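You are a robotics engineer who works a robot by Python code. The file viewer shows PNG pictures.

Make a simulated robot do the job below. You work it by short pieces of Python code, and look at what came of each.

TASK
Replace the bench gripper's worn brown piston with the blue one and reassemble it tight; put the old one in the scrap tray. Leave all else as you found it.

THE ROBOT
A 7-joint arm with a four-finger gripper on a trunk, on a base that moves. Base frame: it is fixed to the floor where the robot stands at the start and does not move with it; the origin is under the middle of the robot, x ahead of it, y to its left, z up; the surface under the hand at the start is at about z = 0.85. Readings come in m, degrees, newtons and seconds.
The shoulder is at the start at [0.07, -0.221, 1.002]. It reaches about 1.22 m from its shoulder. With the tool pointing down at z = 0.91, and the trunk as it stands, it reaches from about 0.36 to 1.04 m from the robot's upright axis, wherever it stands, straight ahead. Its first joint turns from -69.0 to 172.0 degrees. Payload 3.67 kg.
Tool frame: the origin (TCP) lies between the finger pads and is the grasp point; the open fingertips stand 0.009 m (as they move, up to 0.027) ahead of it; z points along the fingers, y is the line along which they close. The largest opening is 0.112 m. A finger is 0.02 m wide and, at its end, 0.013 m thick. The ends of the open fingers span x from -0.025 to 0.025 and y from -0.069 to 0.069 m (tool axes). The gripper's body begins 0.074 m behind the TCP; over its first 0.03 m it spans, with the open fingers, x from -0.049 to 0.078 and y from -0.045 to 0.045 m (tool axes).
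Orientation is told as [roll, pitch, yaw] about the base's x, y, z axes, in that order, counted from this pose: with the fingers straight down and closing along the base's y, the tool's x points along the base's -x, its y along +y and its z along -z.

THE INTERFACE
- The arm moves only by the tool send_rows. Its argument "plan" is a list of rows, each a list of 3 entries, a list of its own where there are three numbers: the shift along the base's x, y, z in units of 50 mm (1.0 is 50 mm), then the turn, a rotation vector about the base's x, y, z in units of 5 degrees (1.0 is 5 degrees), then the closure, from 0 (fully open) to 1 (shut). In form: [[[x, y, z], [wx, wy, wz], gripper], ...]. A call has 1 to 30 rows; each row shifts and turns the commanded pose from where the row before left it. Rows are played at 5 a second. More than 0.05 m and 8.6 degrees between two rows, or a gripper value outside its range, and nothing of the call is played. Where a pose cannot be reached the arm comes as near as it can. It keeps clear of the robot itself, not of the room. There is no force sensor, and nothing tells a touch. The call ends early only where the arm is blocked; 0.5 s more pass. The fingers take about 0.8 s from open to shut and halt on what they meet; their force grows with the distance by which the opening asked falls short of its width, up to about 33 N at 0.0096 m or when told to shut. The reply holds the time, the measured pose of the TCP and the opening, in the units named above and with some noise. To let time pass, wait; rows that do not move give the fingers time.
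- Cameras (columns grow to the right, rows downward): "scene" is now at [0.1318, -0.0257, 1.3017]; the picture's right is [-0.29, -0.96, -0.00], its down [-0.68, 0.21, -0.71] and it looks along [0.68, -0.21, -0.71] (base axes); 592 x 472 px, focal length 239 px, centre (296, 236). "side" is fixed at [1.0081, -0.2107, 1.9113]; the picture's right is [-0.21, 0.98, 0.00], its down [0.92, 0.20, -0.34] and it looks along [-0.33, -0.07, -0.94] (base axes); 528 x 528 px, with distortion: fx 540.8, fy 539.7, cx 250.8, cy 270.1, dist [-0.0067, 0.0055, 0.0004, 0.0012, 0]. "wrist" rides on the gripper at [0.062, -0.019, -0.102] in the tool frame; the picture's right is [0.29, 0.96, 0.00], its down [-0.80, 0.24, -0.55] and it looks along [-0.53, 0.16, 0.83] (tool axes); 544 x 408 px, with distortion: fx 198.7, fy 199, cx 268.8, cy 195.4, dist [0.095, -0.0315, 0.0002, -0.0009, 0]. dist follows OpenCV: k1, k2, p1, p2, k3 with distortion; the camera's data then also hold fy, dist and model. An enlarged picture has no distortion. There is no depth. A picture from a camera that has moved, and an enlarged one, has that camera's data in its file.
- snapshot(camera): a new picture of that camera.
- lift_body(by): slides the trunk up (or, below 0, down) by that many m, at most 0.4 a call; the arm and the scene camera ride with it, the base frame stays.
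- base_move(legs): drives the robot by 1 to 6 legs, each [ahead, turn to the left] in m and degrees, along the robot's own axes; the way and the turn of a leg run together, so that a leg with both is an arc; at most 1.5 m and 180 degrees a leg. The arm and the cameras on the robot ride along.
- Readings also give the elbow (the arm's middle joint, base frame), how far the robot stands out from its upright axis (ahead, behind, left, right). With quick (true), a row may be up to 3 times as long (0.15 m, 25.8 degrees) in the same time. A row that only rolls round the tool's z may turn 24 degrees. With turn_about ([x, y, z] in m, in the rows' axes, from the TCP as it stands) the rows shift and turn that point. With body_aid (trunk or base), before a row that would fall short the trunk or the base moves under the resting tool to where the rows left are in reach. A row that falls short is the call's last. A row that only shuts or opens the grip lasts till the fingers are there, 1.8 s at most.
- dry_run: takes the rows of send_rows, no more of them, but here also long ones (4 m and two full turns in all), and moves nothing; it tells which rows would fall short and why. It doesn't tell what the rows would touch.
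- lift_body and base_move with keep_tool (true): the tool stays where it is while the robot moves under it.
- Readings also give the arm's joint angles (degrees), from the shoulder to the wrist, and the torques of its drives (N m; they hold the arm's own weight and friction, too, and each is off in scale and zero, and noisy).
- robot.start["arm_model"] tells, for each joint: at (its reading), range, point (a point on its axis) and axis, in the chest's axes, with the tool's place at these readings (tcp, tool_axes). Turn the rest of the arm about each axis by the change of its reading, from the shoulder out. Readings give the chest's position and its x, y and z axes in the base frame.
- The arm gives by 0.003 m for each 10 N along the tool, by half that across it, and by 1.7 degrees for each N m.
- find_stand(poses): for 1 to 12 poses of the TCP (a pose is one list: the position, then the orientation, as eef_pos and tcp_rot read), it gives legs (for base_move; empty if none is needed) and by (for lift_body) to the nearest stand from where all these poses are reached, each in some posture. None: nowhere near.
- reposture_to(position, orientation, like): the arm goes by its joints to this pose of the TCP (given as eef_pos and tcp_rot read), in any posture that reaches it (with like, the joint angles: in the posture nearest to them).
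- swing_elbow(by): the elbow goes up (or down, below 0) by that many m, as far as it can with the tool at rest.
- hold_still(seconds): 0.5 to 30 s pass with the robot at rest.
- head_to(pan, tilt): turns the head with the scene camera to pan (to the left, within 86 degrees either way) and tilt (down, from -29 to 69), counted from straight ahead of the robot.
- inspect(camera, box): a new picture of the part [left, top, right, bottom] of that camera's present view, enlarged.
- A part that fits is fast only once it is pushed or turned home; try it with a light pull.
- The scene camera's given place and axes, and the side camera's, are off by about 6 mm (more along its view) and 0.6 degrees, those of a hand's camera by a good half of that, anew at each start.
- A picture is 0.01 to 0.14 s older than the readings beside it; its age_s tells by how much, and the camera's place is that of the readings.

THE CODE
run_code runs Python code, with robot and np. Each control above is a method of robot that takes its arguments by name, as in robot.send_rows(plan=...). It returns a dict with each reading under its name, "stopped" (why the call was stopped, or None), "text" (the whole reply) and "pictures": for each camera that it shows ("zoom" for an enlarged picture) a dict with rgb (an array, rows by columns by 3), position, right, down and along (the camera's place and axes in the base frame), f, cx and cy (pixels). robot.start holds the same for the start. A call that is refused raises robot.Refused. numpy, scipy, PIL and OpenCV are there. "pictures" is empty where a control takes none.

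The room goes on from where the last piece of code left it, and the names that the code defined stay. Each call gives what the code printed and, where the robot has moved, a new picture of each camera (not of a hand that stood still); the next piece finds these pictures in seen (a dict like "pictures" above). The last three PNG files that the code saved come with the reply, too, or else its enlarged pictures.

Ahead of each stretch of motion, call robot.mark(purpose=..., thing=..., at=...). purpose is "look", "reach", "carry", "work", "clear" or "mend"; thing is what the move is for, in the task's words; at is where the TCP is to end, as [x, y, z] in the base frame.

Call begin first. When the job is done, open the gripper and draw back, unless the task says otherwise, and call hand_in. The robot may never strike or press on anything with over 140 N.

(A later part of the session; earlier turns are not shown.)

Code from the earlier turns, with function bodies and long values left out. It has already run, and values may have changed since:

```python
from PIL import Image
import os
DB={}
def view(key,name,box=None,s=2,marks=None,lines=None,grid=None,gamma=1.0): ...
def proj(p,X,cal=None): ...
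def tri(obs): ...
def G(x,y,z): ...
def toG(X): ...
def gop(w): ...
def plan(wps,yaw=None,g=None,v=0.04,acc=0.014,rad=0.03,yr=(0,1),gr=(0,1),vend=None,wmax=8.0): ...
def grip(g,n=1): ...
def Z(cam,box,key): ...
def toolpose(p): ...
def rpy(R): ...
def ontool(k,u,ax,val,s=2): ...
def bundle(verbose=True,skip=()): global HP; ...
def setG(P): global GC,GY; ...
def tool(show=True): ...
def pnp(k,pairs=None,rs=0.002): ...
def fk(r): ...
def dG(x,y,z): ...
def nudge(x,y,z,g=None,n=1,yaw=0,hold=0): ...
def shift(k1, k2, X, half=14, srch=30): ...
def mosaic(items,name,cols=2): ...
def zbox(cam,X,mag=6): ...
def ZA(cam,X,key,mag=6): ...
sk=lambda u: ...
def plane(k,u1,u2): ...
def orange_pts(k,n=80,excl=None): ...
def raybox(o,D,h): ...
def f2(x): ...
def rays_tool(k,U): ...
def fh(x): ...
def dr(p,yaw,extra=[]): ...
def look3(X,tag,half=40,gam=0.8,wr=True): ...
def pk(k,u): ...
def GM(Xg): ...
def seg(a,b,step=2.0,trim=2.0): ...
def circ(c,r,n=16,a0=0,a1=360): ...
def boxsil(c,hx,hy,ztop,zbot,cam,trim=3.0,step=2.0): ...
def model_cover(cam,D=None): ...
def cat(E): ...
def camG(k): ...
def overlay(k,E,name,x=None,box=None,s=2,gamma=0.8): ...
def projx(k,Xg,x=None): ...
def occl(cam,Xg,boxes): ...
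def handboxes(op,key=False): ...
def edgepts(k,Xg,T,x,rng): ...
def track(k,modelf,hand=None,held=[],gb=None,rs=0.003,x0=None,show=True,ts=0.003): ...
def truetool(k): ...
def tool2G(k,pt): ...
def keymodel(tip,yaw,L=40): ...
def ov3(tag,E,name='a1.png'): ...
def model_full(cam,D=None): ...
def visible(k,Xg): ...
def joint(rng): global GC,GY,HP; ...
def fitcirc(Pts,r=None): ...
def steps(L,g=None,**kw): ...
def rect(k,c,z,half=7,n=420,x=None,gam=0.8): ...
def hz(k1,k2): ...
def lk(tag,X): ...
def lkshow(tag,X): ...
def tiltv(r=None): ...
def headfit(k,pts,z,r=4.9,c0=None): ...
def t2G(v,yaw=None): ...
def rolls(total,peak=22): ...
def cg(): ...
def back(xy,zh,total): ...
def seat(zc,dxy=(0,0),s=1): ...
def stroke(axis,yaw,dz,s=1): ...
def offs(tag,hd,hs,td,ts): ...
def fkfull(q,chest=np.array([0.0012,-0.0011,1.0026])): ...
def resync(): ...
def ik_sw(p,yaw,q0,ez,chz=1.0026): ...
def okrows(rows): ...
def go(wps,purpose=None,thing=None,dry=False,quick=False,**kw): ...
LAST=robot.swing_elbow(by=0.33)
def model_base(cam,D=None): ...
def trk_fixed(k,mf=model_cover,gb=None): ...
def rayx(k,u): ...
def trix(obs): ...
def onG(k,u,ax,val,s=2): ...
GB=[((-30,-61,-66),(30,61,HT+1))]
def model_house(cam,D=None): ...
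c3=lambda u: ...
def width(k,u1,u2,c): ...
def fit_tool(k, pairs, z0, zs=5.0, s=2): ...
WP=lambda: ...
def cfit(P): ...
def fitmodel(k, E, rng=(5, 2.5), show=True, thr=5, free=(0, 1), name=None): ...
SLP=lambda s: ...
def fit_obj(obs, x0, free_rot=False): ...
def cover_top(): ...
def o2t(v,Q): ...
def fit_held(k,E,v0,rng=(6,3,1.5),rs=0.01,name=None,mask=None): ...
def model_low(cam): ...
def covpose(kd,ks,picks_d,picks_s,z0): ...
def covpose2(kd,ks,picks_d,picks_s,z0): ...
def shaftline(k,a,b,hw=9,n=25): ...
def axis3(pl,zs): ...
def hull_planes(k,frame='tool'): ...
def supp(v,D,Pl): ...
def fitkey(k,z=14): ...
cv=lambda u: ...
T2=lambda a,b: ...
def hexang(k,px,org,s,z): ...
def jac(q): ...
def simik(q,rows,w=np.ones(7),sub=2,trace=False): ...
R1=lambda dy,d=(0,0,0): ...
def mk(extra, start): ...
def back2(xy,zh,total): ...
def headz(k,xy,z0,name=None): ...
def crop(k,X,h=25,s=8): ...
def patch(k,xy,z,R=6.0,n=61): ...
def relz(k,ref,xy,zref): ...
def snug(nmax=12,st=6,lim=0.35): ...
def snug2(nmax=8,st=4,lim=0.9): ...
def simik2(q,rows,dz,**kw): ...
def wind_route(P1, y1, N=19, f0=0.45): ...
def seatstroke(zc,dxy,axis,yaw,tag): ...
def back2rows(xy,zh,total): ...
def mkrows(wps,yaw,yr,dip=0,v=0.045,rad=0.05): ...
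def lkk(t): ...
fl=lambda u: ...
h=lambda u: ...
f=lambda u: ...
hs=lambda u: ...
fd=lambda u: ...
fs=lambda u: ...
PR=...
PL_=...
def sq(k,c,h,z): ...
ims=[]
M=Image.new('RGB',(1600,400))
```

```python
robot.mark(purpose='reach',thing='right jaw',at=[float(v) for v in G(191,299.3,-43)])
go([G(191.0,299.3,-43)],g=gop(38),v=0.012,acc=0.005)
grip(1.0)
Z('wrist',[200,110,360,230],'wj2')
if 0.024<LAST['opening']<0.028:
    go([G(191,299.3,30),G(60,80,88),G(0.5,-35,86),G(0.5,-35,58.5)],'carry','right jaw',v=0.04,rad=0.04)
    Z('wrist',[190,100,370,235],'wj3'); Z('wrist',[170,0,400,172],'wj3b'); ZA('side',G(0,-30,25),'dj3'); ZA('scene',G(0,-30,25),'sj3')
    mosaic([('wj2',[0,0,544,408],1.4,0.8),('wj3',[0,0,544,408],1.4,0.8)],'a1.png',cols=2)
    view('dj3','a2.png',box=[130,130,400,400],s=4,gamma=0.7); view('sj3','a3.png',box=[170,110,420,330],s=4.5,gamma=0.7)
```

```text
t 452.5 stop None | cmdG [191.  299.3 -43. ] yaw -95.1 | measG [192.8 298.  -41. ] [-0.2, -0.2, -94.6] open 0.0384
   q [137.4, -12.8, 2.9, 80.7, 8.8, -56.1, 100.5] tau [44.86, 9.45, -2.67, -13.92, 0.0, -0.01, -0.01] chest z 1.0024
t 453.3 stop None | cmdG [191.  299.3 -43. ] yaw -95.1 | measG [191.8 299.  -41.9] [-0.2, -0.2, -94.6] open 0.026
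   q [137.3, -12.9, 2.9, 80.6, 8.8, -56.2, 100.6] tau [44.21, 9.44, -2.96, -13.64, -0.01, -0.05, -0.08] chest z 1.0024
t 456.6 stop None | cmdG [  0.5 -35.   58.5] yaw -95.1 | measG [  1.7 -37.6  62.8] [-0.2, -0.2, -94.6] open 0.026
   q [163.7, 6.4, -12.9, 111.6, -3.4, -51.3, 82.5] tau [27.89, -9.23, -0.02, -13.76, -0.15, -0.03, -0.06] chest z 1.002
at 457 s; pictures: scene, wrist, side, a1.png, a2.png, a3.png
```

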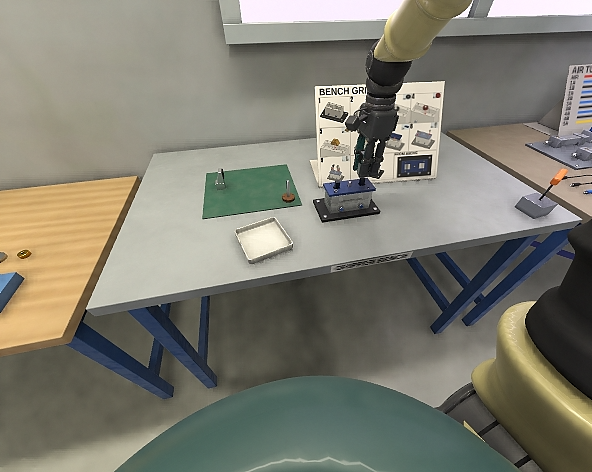

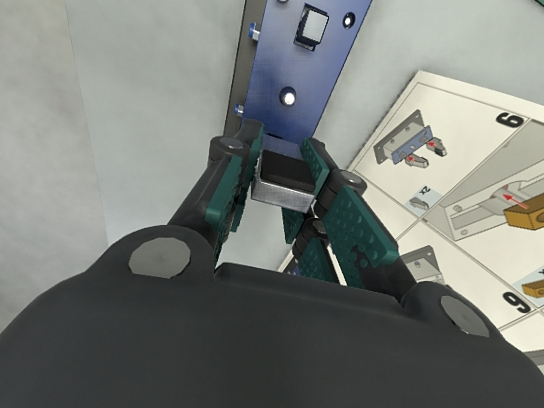

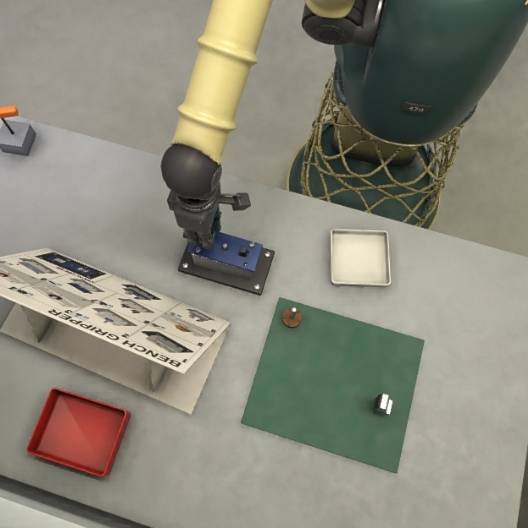

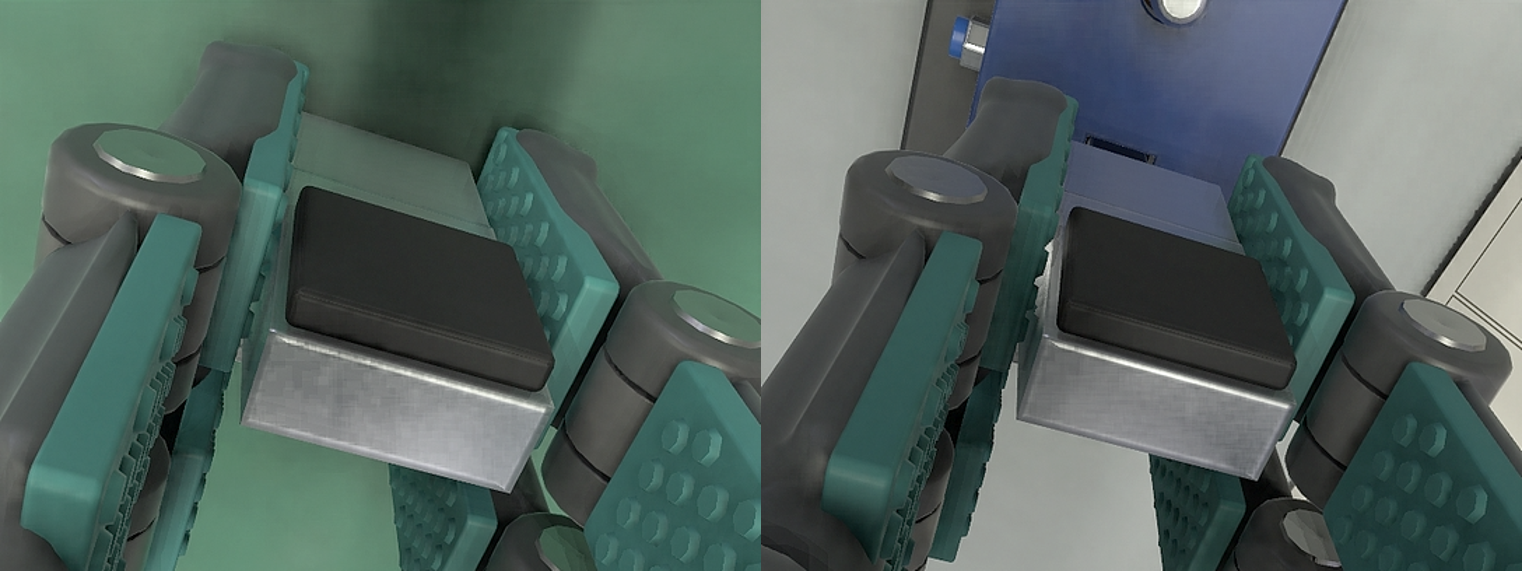

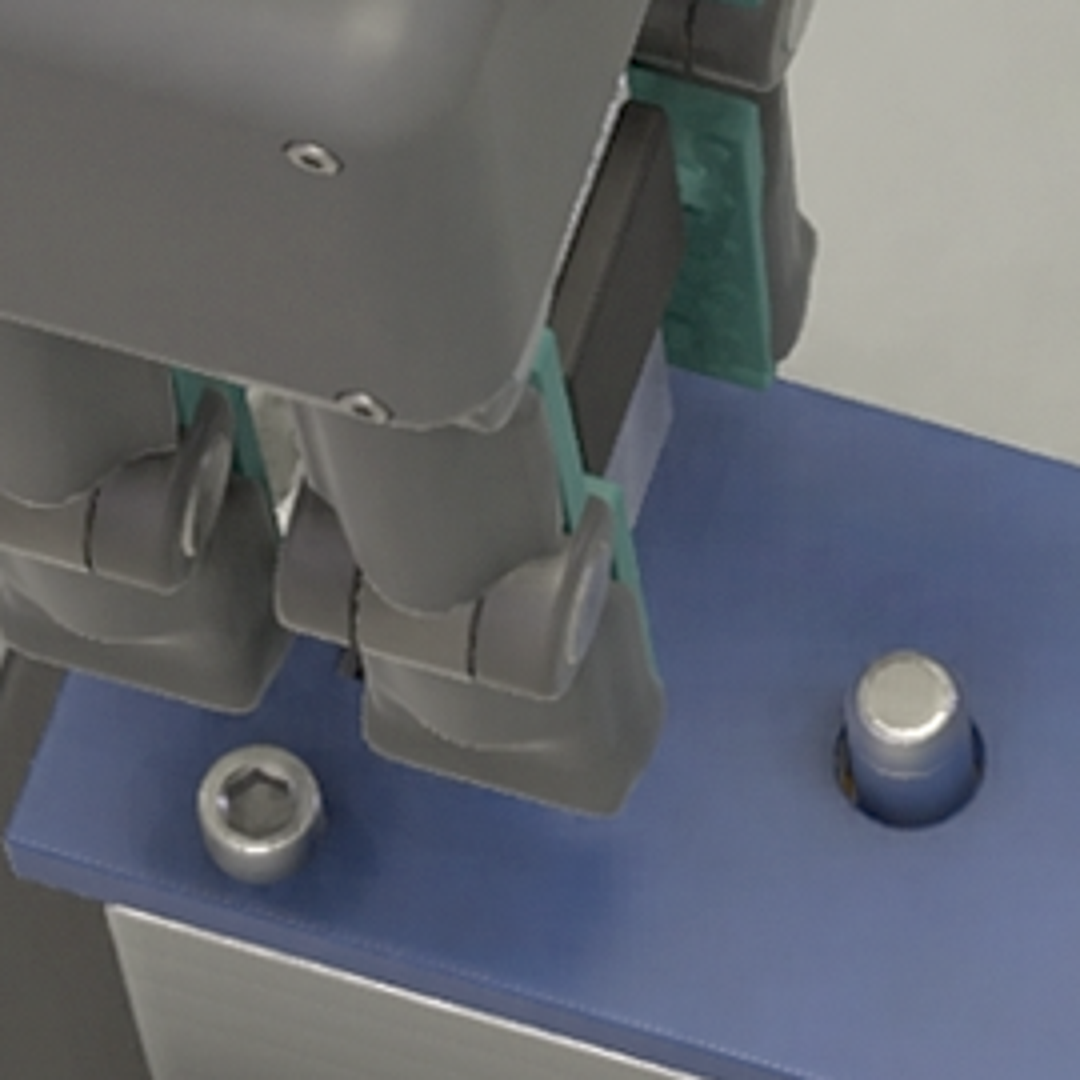

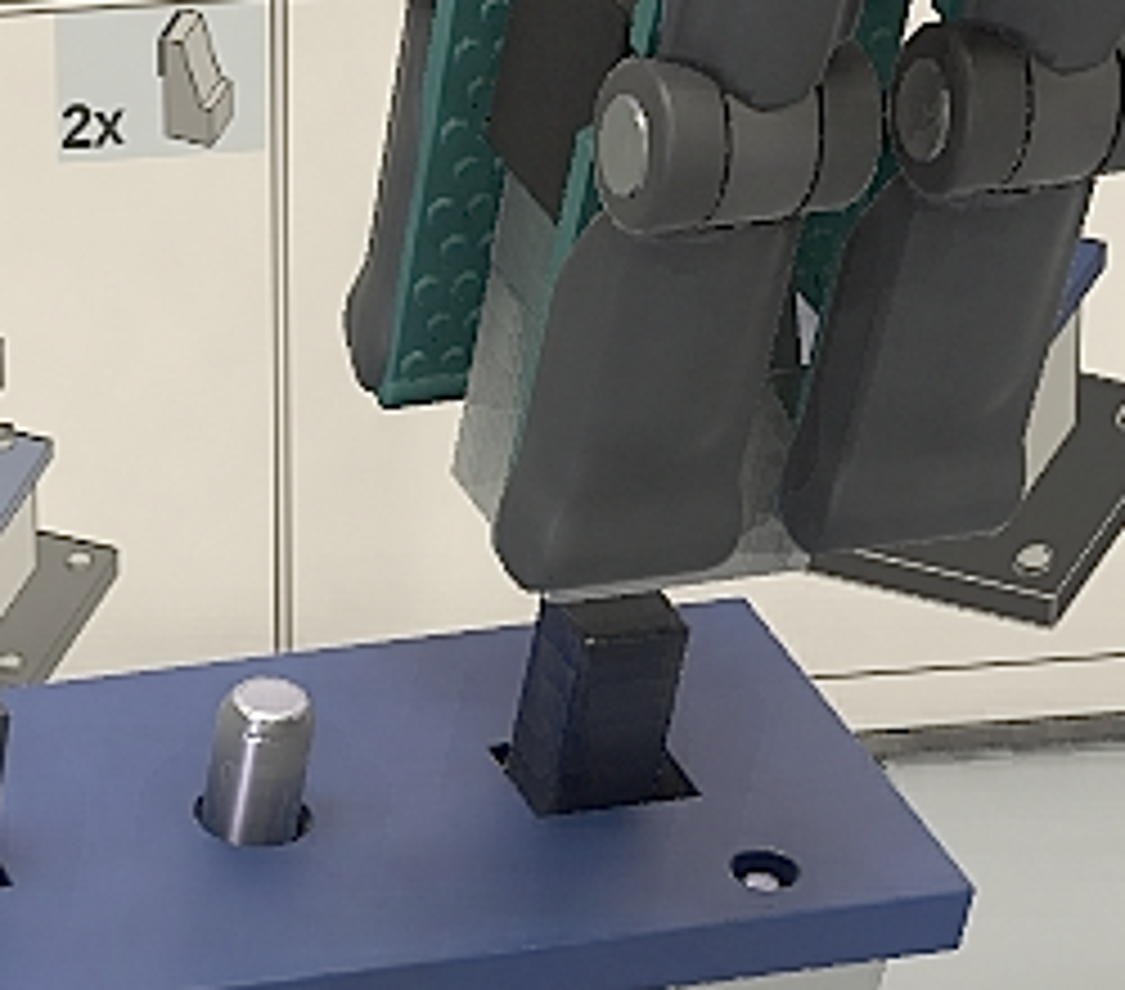

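```python
def model_jaw(sy=1):
    # edges seen from the hand camera (on +y side), pad towards sy
    E=[]
    def seg(a,b,n=10):
        a=np.array(a,float);b=np.array(b,float); t=np.linspace(0.12,0.88,n)[:,None]; E.append((a+(b-a)*t,np.tile((b-a)/np.linalg.norm(b-a),(n,1))))
    return E,seg
trk_fixed('dj3'); trk_fixed('sj3')
track('wj3b',model_cover,handboxes(26),gb=GB,held=[((-15,-14,-33),(18,14,36))])
pp=lambda u:np.array(u)-[762,0]
v=fit_tool('wj3',[(pp((1040,335)),(-12.7,13.8,65)),(pp((1296,401)),(12.7,13.8,65)),(pp((1260,481)),(12.7,4,65)),(pp((1018,421)),(-12.7,4,65)),(pp((1220,185)),(12.8,13.8,0)),(pp((1045,249)),(-12.8,-13.8,25))],35,zs=3,s=1.4)
print('jaw bottom centre by wrist',tool2G('wj3b',v[:3]))
fs=lambda u:np.array(u)/4.5+[170,110]; fd=lambda u:np.array(u)/4+[130,130]
fit_obj([('sj3',fs((452,472)),(12.8,13.8,0)),('sj3',fs((808,570)),(-12.8,-13.8,0)),('dj3',fd((673,415)),(-12.8,13.8,0))],[0,-37,27])
```

```text
dj3 [ 0.36 -0.01  0.16] [ 0. -0.  0.] 172 227 0.37
sj3 [ 0.08 -0.19  0.09] [0. 0. 0.] 255 269 0.18
wj3b tool G [  0.36 -38.29  61.54] rpy [  0.02  -0.11 -94.64] -cmd [-0.14 -3.29  3.04] n 175 / 178 med res 0.49
wj3 origin in tool [ 5.1  -1.3  35.46] yaw -5.36 rms 21.88
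jaw bottom centre by wrist [ -0.9655 -33.2706  26.0645]
pos [  1.14 -36.34  29.  ] yaw,rx,ry [-0.69 -0.    0.  ] rms 0.25
at 457 s; pictures: none, as the robot has not moved
```

```python
view('wj3','a1.png',box=[150,80,420,370],s=3.5,gamma=0.7)
v=fit_tool('wj3',[(pp((1040,335)),(-12.7,13.8,65)),(pp((1296,401)),(12.7,13.8,65)),(pp((1260,481)),(12.7,4,65)),(pp((1018,421)),(-12.7,4,65)),(pp((1220,185)),(12.8,13.8,0))],35,zs=3,s=1.4)
print('jaw bottom centre by wrist',tool2G('wj3b',v[:3]))
print(onG('sj3',fs((452,472)),0,12.8,1),onG('sj3',fs((808,570)),0,-12.8,1),onG('sj3',fs((541,600)),0,-12.8,1))
print(onG('dj3',fd((673,415)),2,26.5,1),onG('dj3',fd((635,525)),2,26.5,1))
print(np.round(trix([('sj3',fs((272,698))),('dj3',fd((905,695)))]),2))
```

```text
wj3 origin in tool [ 4.26 -1.01 33.75] yaw -0.02 rms 1.62
jaw bottom centre by wrist [ -0.6654 -34.1079  27.7781]
[ 12.8    -21.9206  29.8099] [-12.8    -49.6395  29.6708] [-12.8    -20.8005  30.1272]
[-12.4393 -22.7954  26.5   ] [ -2.5377 -22.6677  26.5   ]
[ 0.12  0.14 13.81]
at 457 s; pictures: a1.png
```

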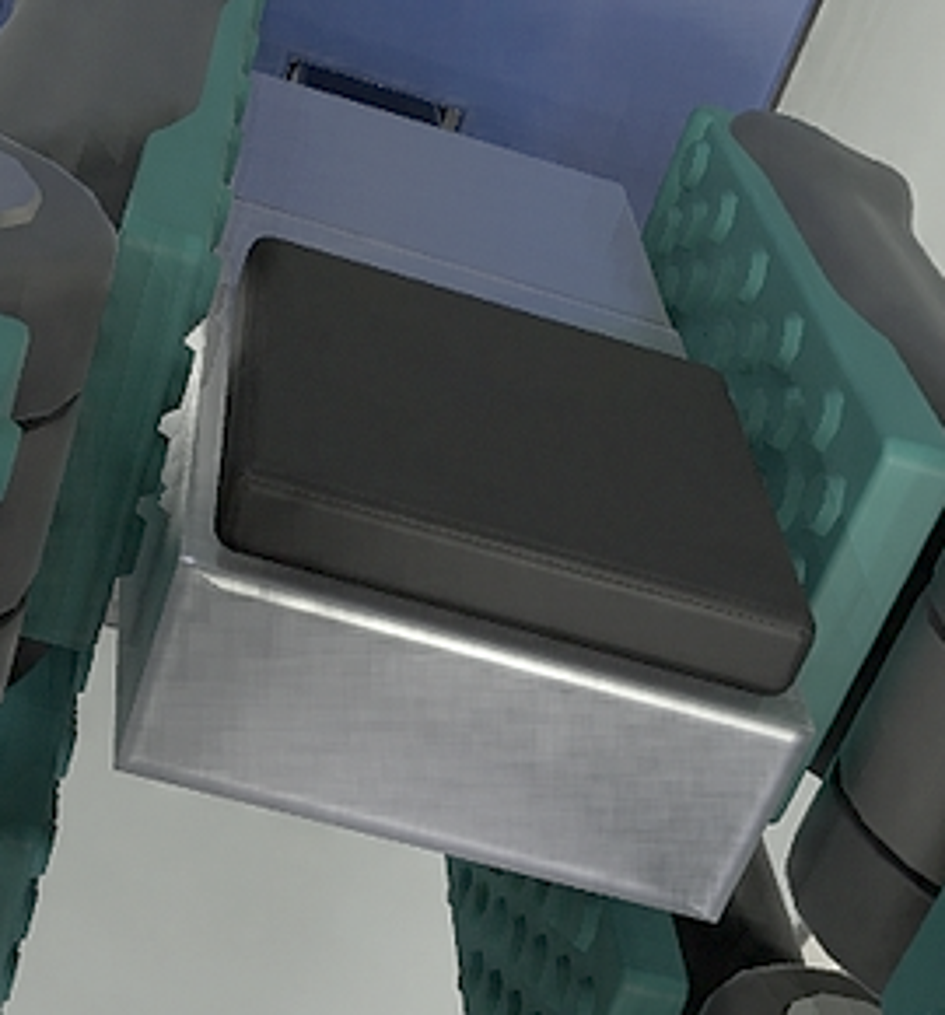

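```python
DB['wj3']['x']=DB['wj3b']['x']
fw=lambda u:np.array(u)/3.5+[150,80]
print('slot from side',[np.round(onG('dP',np.array(u)/3+[30,110],2,0,1),1) for u in [(475,363),(433,477),(276,430)]])
print('slot from wrist',[np.round(onG('wj3',fw(u),2,0,1),1) for u in [(293,60),(464,106)]])
for z in (26,28,30): print('jaw edge',z,[np.round(onG('wj3',fw(u),2,z,1),1) for u in [(250,71),(624,183)]])
def box(c,z0,z1,hx=12.8,hy=13.8):
    P=lambda a,b,z:G(c[0]+a*hx,c[1]+b*hy,z); L=[]
    for z in(z0,z1): L.append([P(a,b,z) for a,b in [(-1,-1),(1,-1),(1,1),(-1,1),(-1,-1)]])
    for a,b in [(-1,-1),(1,-1),(1,1),(-1,1)]: L.append([P(a,b,z0),P(a,b,z1)])
    return L
def ov(k,c,z,name,bx,s):
    L=[[tuple(projx(k,toG(p)[None],DB[k].get('x'))[0]) for p in l] for l in box(c,z,z+25.3)]
    return view(k,name,box=bx,s=s,gamma=0.6,lines=L)
ov('dj3',(0.8,-36.2),28.5,'a2.png',[200,150,350,330],6); ov('sj3',(0.8,-36.2),29,'a3.png',[250,130,380,270],7)
```

```text
slot from side [array([ -7.5, -28.8,   0. ]), array([  6.5, -28.9,   0. ]), array([  6.4, -46.8,   0. ])]
slot from wrist [array([ -7.5, -27.4,   0. ]), array([  5.9, -26.9,   0. ])]
jaw edge 26 [array([-12. , -21.6,  26. ]), array([ 13.3, -21.4,  26. ])]
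jaw edge 28 [array([-12.1, -21. ,  28. ]), array([ 12.8, -20.8,  28. ])]
jaw edge 30 [array([-12.2, -20.4,  30. ]), array([ 12.4, -20.2,  30. ])]
at 457 s; pictures: a2.png, a3.png
```

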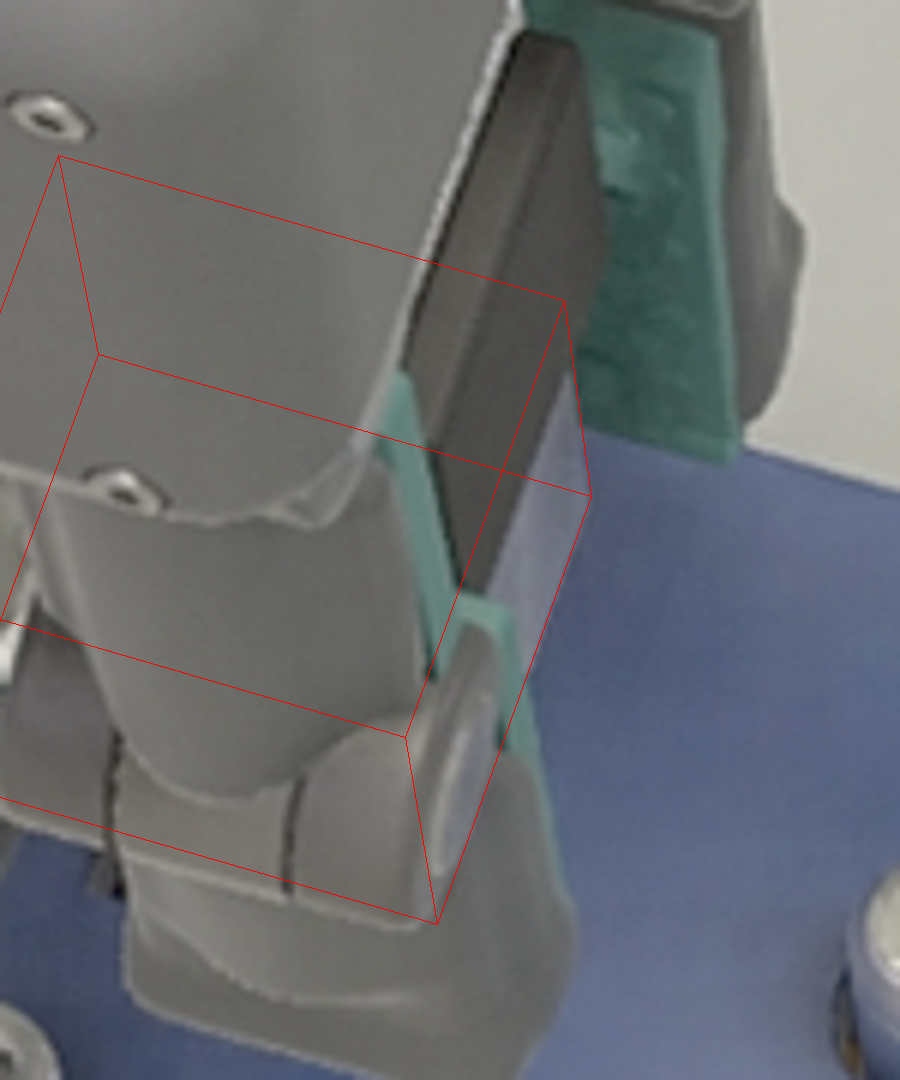

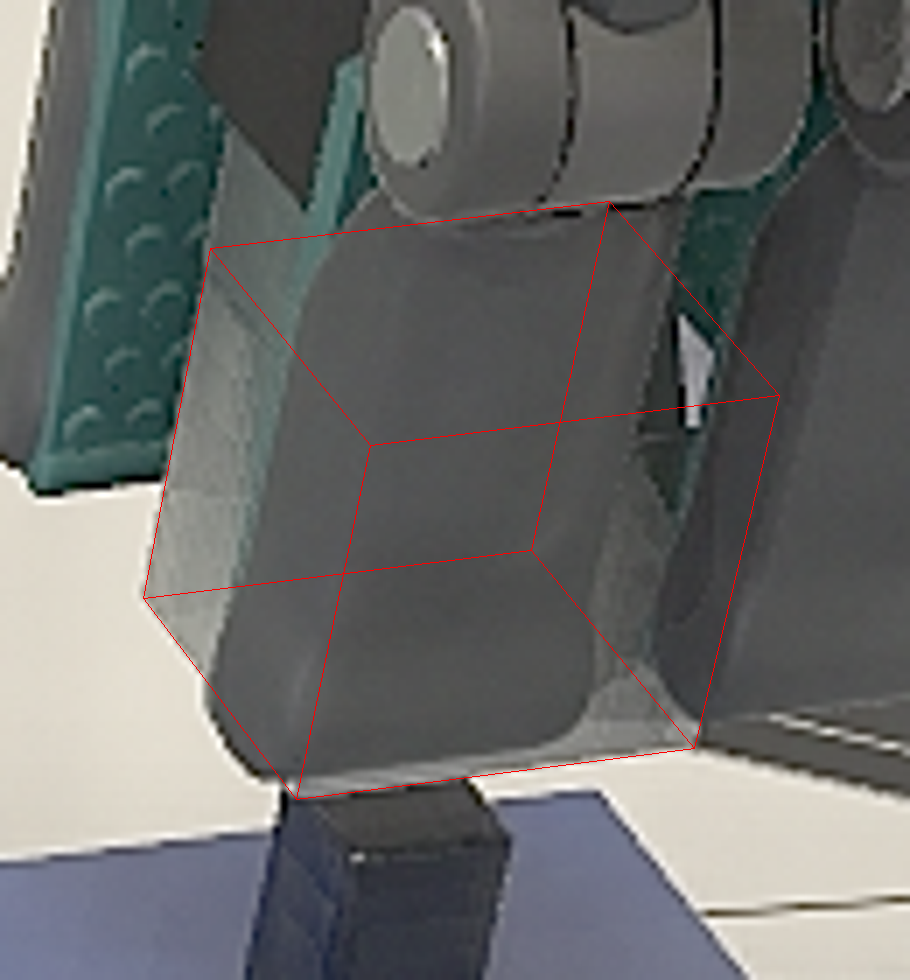

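```python
print('far pad bottom',onG('sj3',fs((388,408)),0,13.8,1),onG('sj3',fs((464,400)),0,13.8,1))
print('near pad corner (side)',trix([('dj3',fd((768,386))),('sj3',fs((500,545)))]))
for k in ['s3','s5']:
    print(k,np.round(proj(k,G(0,-37,5))))
mosaic([('s3',[250,130,450,330],3.5,0.7),('s5',[100,110,300,310],3.5,0.7)],'a2.png')
```

```text
far pad bottom [ 13.8    -13.9446  37.6031] [ 13.8    -22.2356  37.457 ]
near pad corner (side) [-12.92   -14.696   37.1707]
s3 [341. 256.]
s5 [340. 256.]
at 457 s; pictures: a2.png
```

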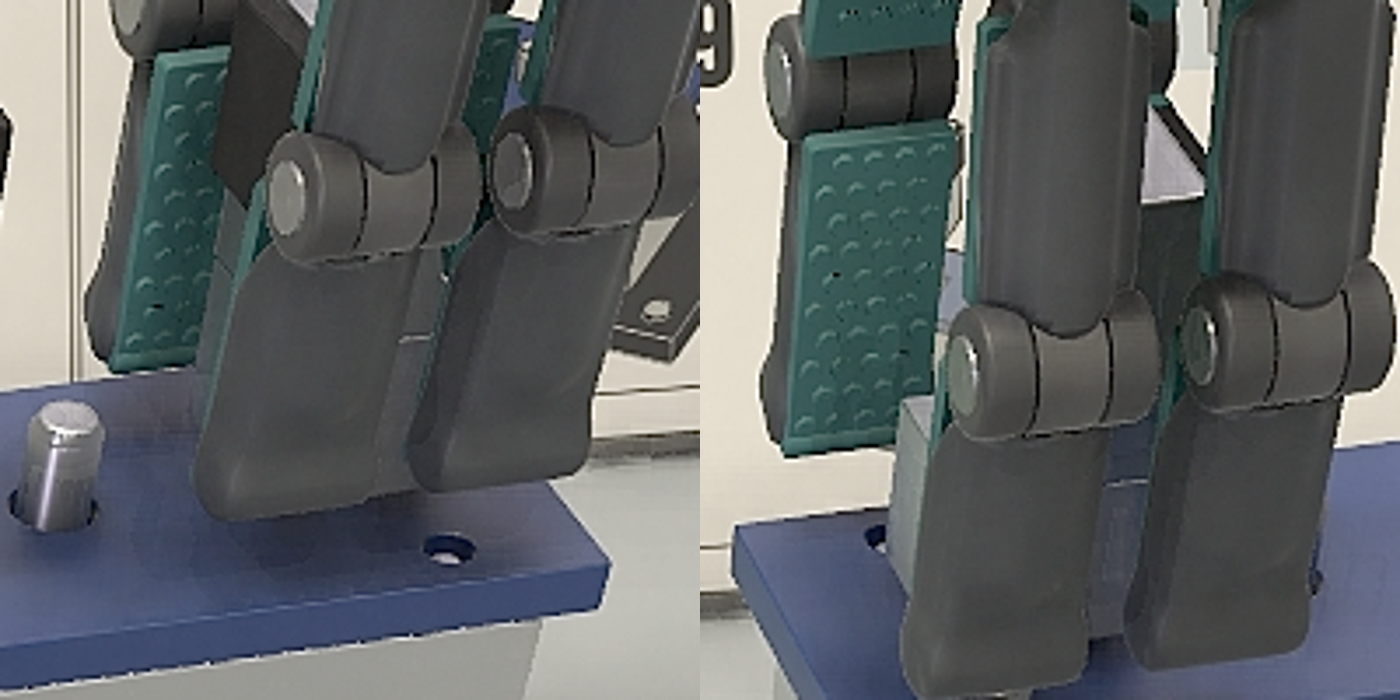

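```python
robot.mark(purpose='carry',thing='right jaw',at=[float(v) for v in G(-0.2,-35.3,31)])
steps([(-0.35,-0.15,-2.5,0),(-0.35,-0.15,-3.5,0),(0,0,-1.8,0)])
def lkj(t,y):
    Z('wrist',[190,100,370,235],'w'+t); ZA('side',G(0,y*0.8,25),'d'+t); ZA('scene',G(0,y*0.8,25),'s'+t); trk_fixed('s'+t)
def ovj(t,c,z):
    u=np.round(proj('d'+t,G(c[0],c[1],z+8))).astype(int); v=np.round(proj('s'+t,G(c[0],c[1],z+5))).astype(int)
    a=ov('d'+t,c,z,'_t.png',[u[0]-70,u[1]-70,u[0]+70,u[1]+70],5.5); b=ov('s'+t,c,z,'_t.png',[v[0]-55,v[1]-55,v[0]+55,v[1]+55],7); os.remove('_t.png')
    M=Image.new('RGB',(1540,770)); M.paste(a,(0,0)); M.paste(b,(770,0)); M.save('a2.png')
lkj('j4',-37); ovj('j4',(0.0,-36.5),21.2)
```

```text
t 457.5 stop None | cmdG [ -0.2 -35.3  50.7] yaw -95.1 | measG [ -0.2 -37.   54.2] [-0.1, -0.2, -94.6] open 0.026
   q [163.3, 6.3, -12.9, 112.3, -3.2, -50.2, 82.5] tau [26.85, -9.18, 0.79, -12.71, 0.19, -0.12, 0.0] chest z 1.0021
sj4 [ 0.02 -0.15  0.19] [0. 0. 0.] 247 269 0.19
at 458 s; pictures: scene, wrist, side, a2.png
```

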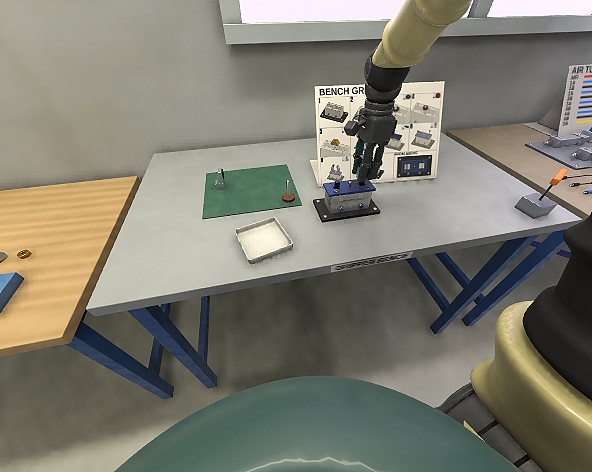

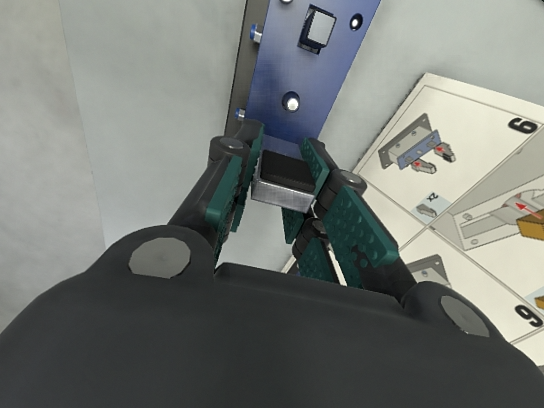

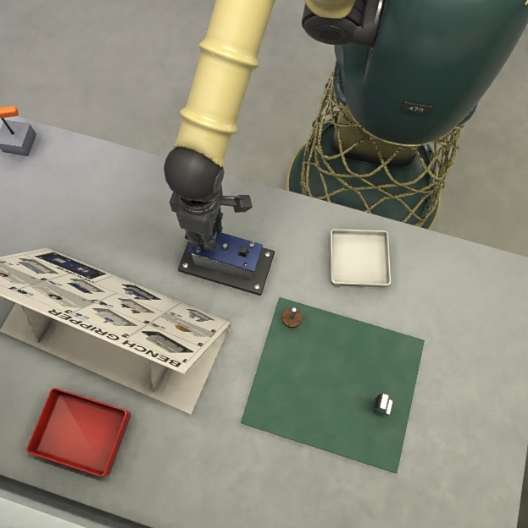

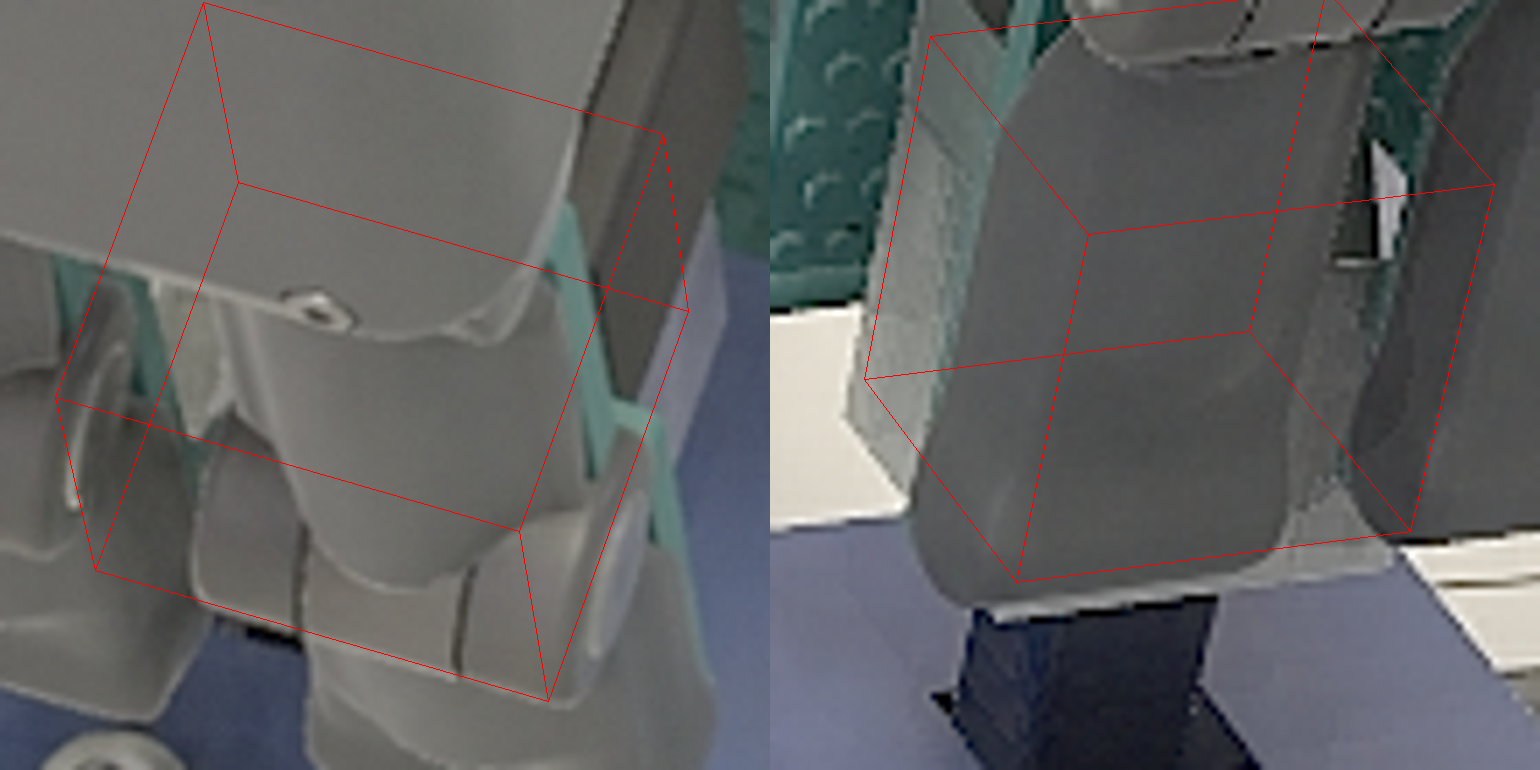

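```python
def jfit(t,c,z,pts):
    u=np.round(proj('d'+t,G(c[0],c[1],z+8))).astype(int); v=np.round(proj('s'+t,G(c[0],c[1],z+5))).astype(int); obs=[]
    for px,q in pts:
        px=np.array(px,float)
        obs.append(('d'+t,px/5.5+u-70,q) if px[0]<770 else ('s'+t,(px-[770,0])/7+v-55,q))
    return fit_obj(obs,[c[0],c[1],z])
x=jfit('j4',(0,-36.5),21.2,[((727,322),(-12.8,13.8,0)),((844,416),(12.8,13.8,0)),((1392,566),(-12.8,-13.8,0))])
ovj('j4',x[:2],x[2])
```

```text
pos [ -1.06 -34.86  19.35] yaw,rx,ry [-0.84 -0.    0.  ] rms 0.44
at 458 s; pictures: a2.png
```

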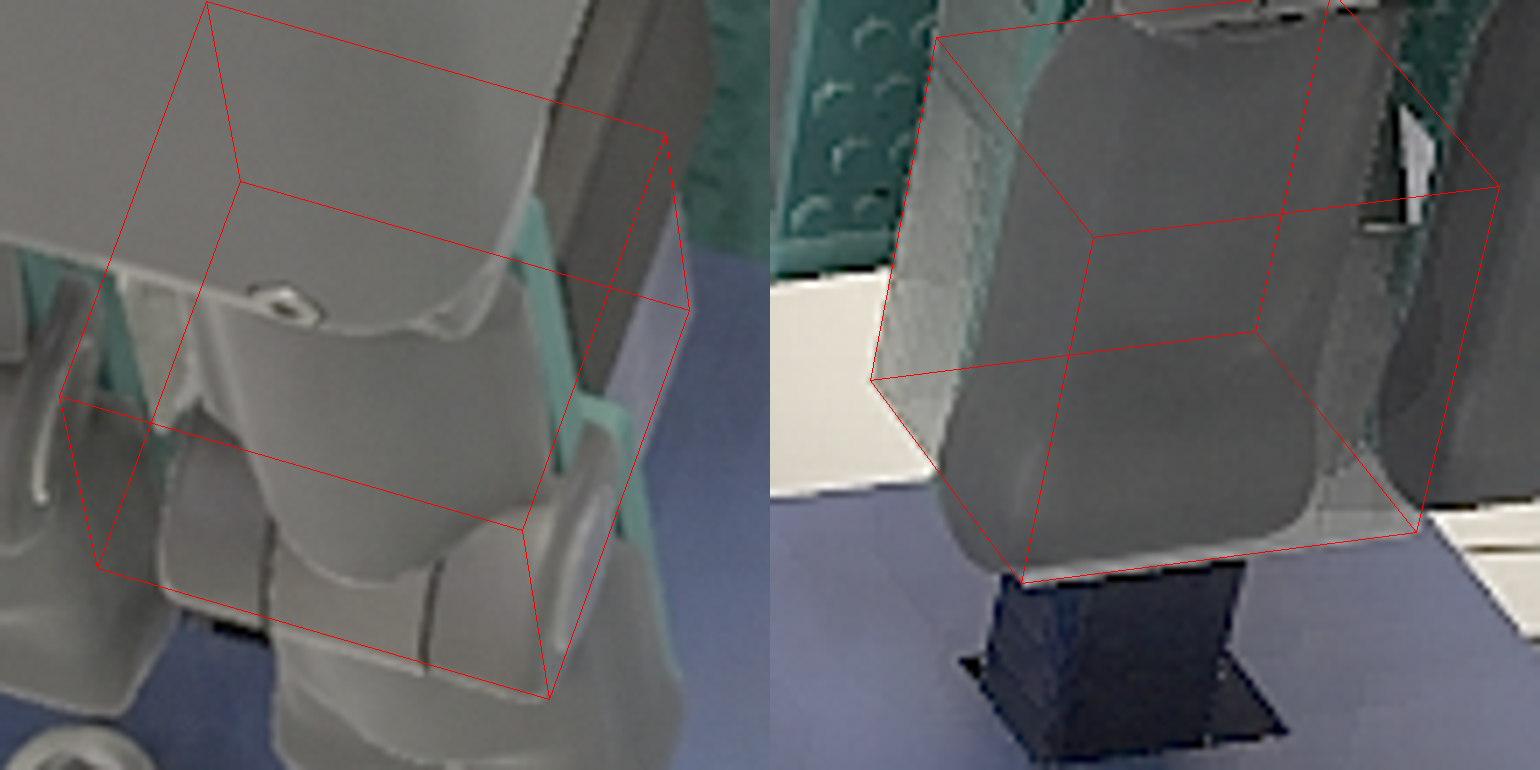

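```python
steps([(0.8,-1.5,0,0),(0,0,-1,0),(0,0,-2,0),(0,0,-2,0),(0,0,-1,0)])
lkj('j5',-37); ovj('j5',(0.0,-36.5),13.4)
```

```text
t 459.3 stop None | cmdG [  0.6 -36.8  44.7] yaw -95.1 | measG [  1.3 -37.9  46.5] [-0.2, -0.2, -94.6] open 0.026
   q [162.7, 6.5, -13.0, 112.4, -3.2, -49.4, 82.3] tau [27.76, -8.32, 0.03, -13.45, -0.08, -0.11, -0.08] chest z 1.002
sj5 [ 0.03 -0.13  0.13] [0. 0. 0.] 238 269 0.18
at 459 s; pictures: scene, wrist, side, a2.png
```

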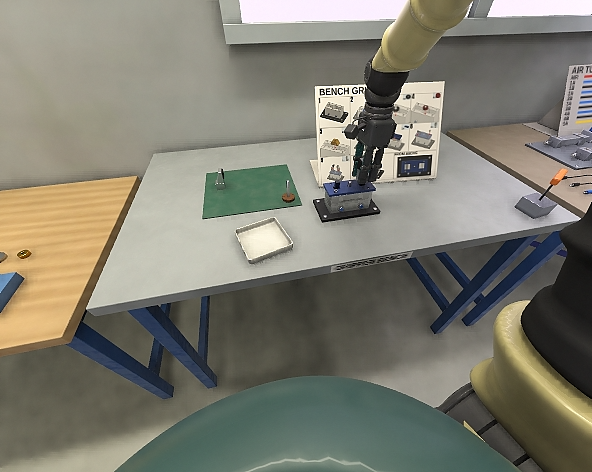

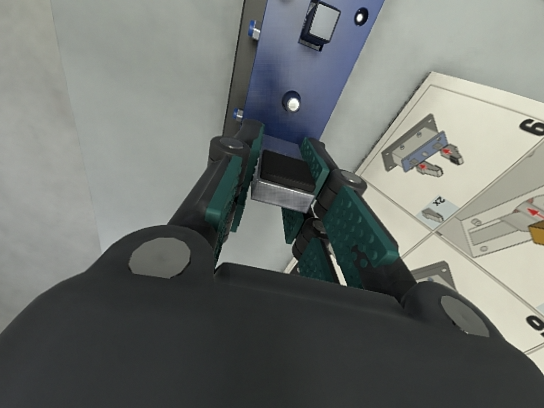

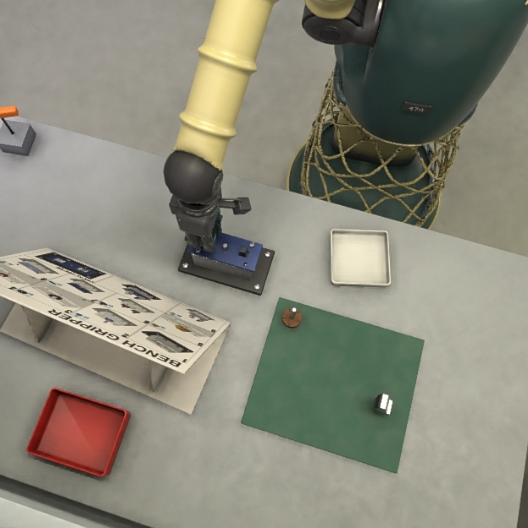

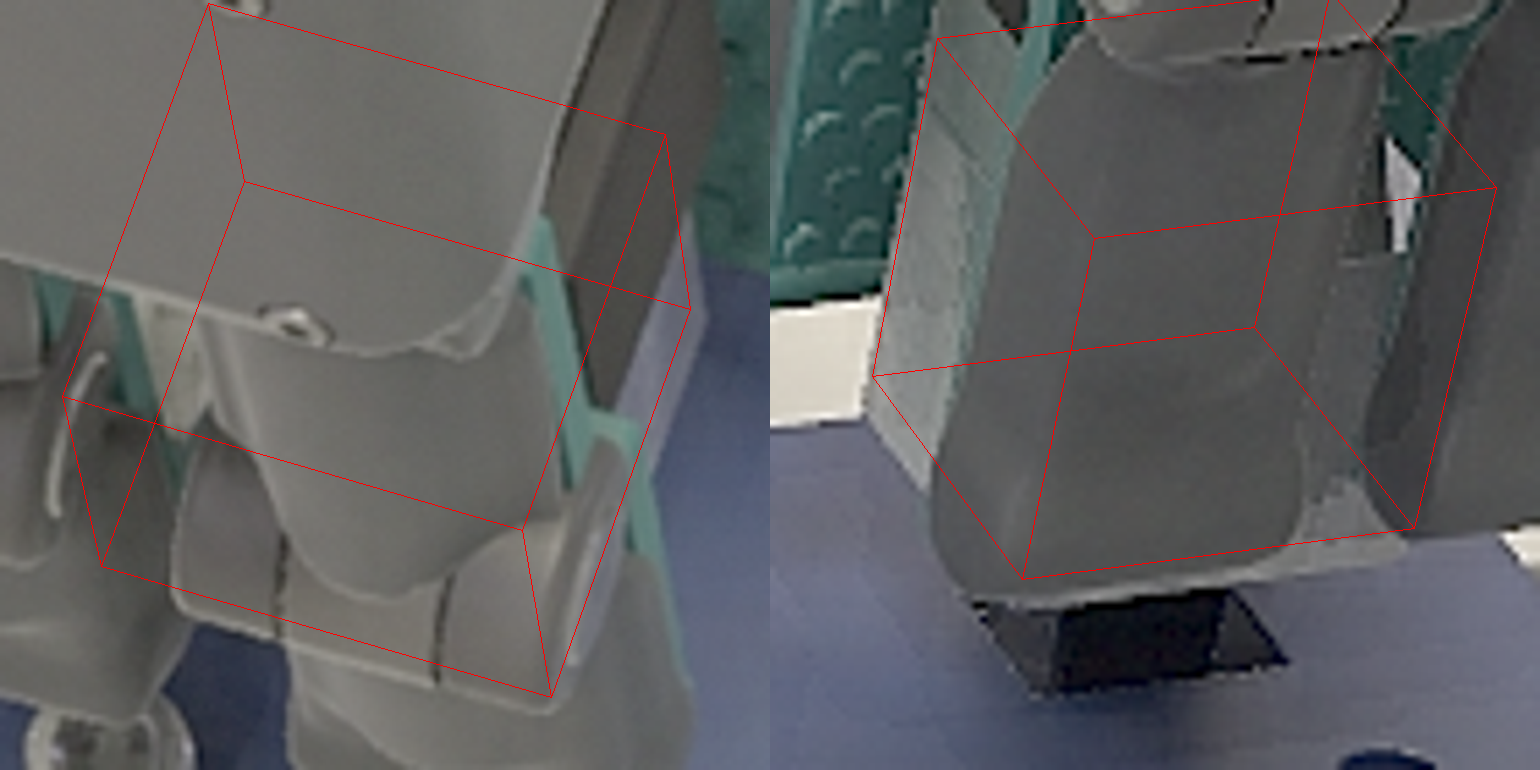

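```python
robot.mark(purpose='work',thing='right jaw',at=[float(v) for v in G(0.6,-37.1,29.5)])
steps([(0,-0.3,-2.5,0),(0,0,-3.5,0),(0,0,-3.5,0),(0,0,-2.7,0),(0,0,-2,0),(0,0,-1,0)])
lkj('j6',-37); ovj('j6',(0.0,-36.5),1.8)
```

```text
t 460.5 stop None | cmdG [  0.6 -37.1  29.5] yaw -95.1 | measG [  1.7 -39.3  36.9] [-0.1, -0.2, -94.6] open 0.026
   q [162.0, 6.6, -13.1, 112.7, -3.1, -48.4, 82.2] tau [19.84, -6.45, 1.18, -7.85, 0.43, 0.47, -0.09] chest z 1.0016
sj6 [ 0.11 -0.    0.06] [0. 0. 0.] 233 271 0.19
at 461 s; pictures: scene, wrist, side, a2.png
```

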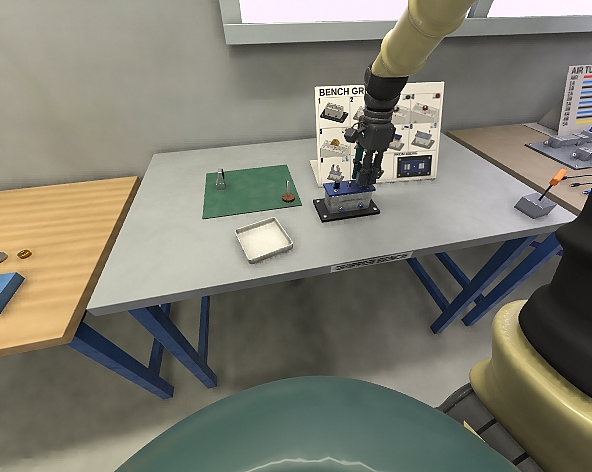

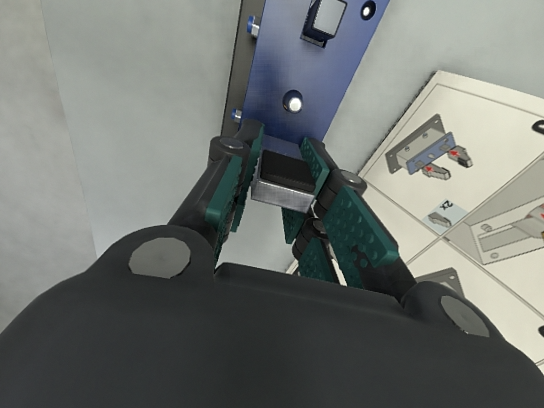

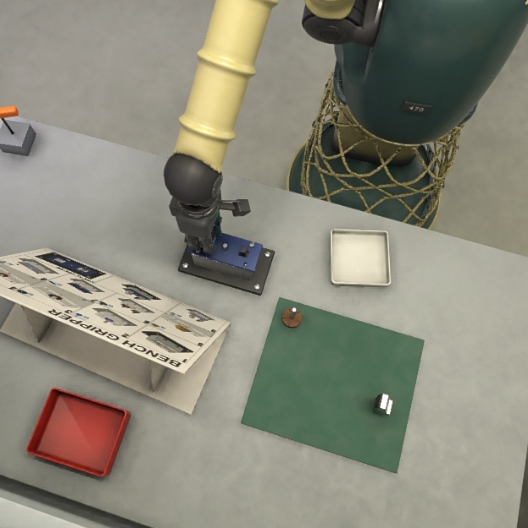

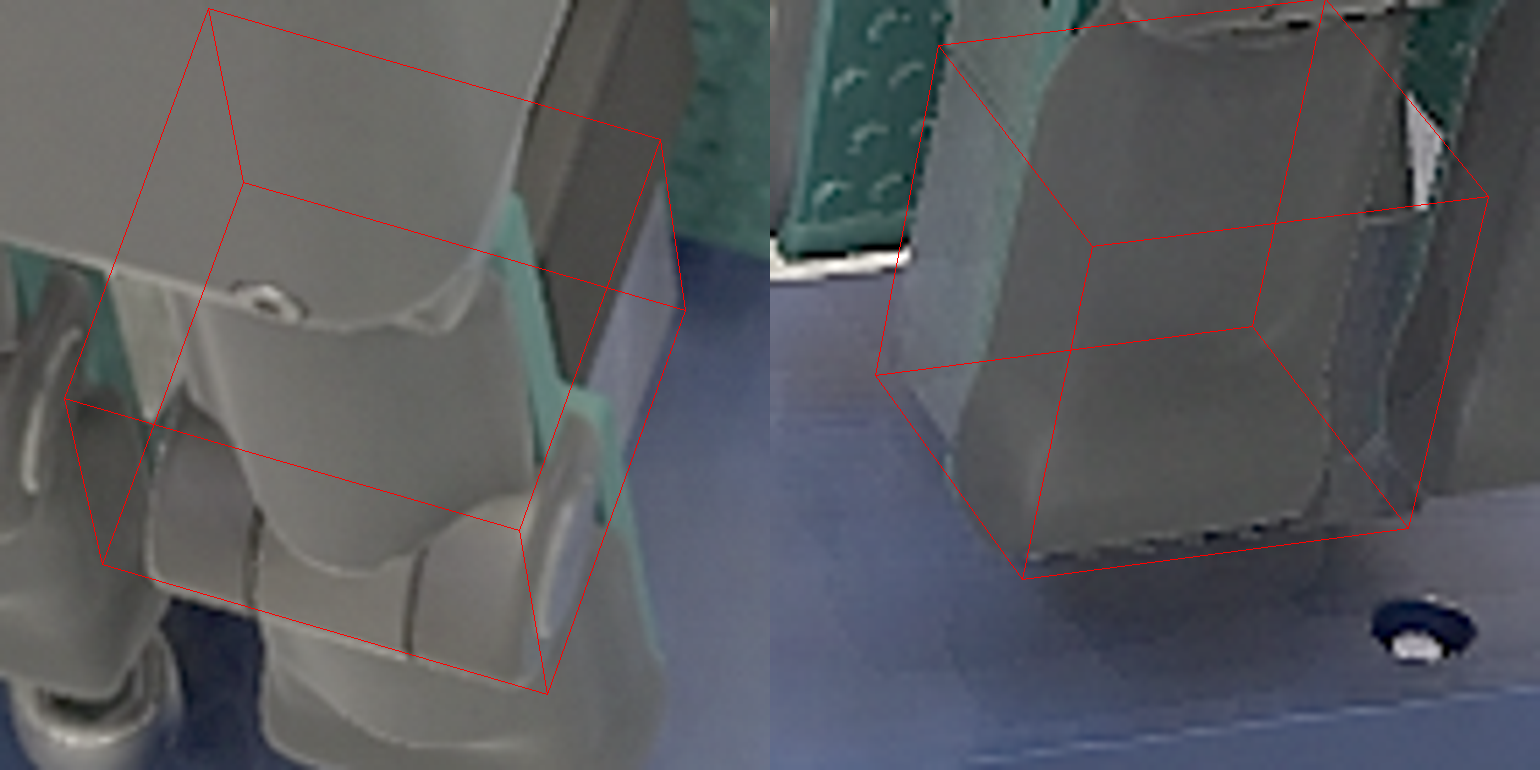

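```python
trk_fixed('s0'); trk_fixed('s3')
ims=[]
for k,c in [('s0',(0.2,-37.5)),('s3',(0.2,-37.5)),('sj6',(0.2,-37.0))]:
    v=np.round(proj(k,G(c[0],c[1],12))).astype(int)
    L=[[tuple(projx(k,toG(p)[None],DB[k].get('x'))[0]) for p in l] for l in box(c,2.0,26.0)]
    ims.append(view(k,'_t.png',box=[v[0]-45,v[1]-50,v[0]+45,v[1]+50],s=6,gamma=0.6,lines=L))
os.remove('_t.png'); M=Image.new('RGB',(1620,600))
for i,im in enumerate(ims): M.paste(im,(540*i,0))
M.save('a2.png')
```

```text
s0 [-0.03 -0.09  0.08] [ 0.  0. -0.] 321 356 0.15
s3 [-0.32  0.    0.14] [ 0.  0. -0.] 262 304 0.16
at 461 s; pictures: a2.png
```

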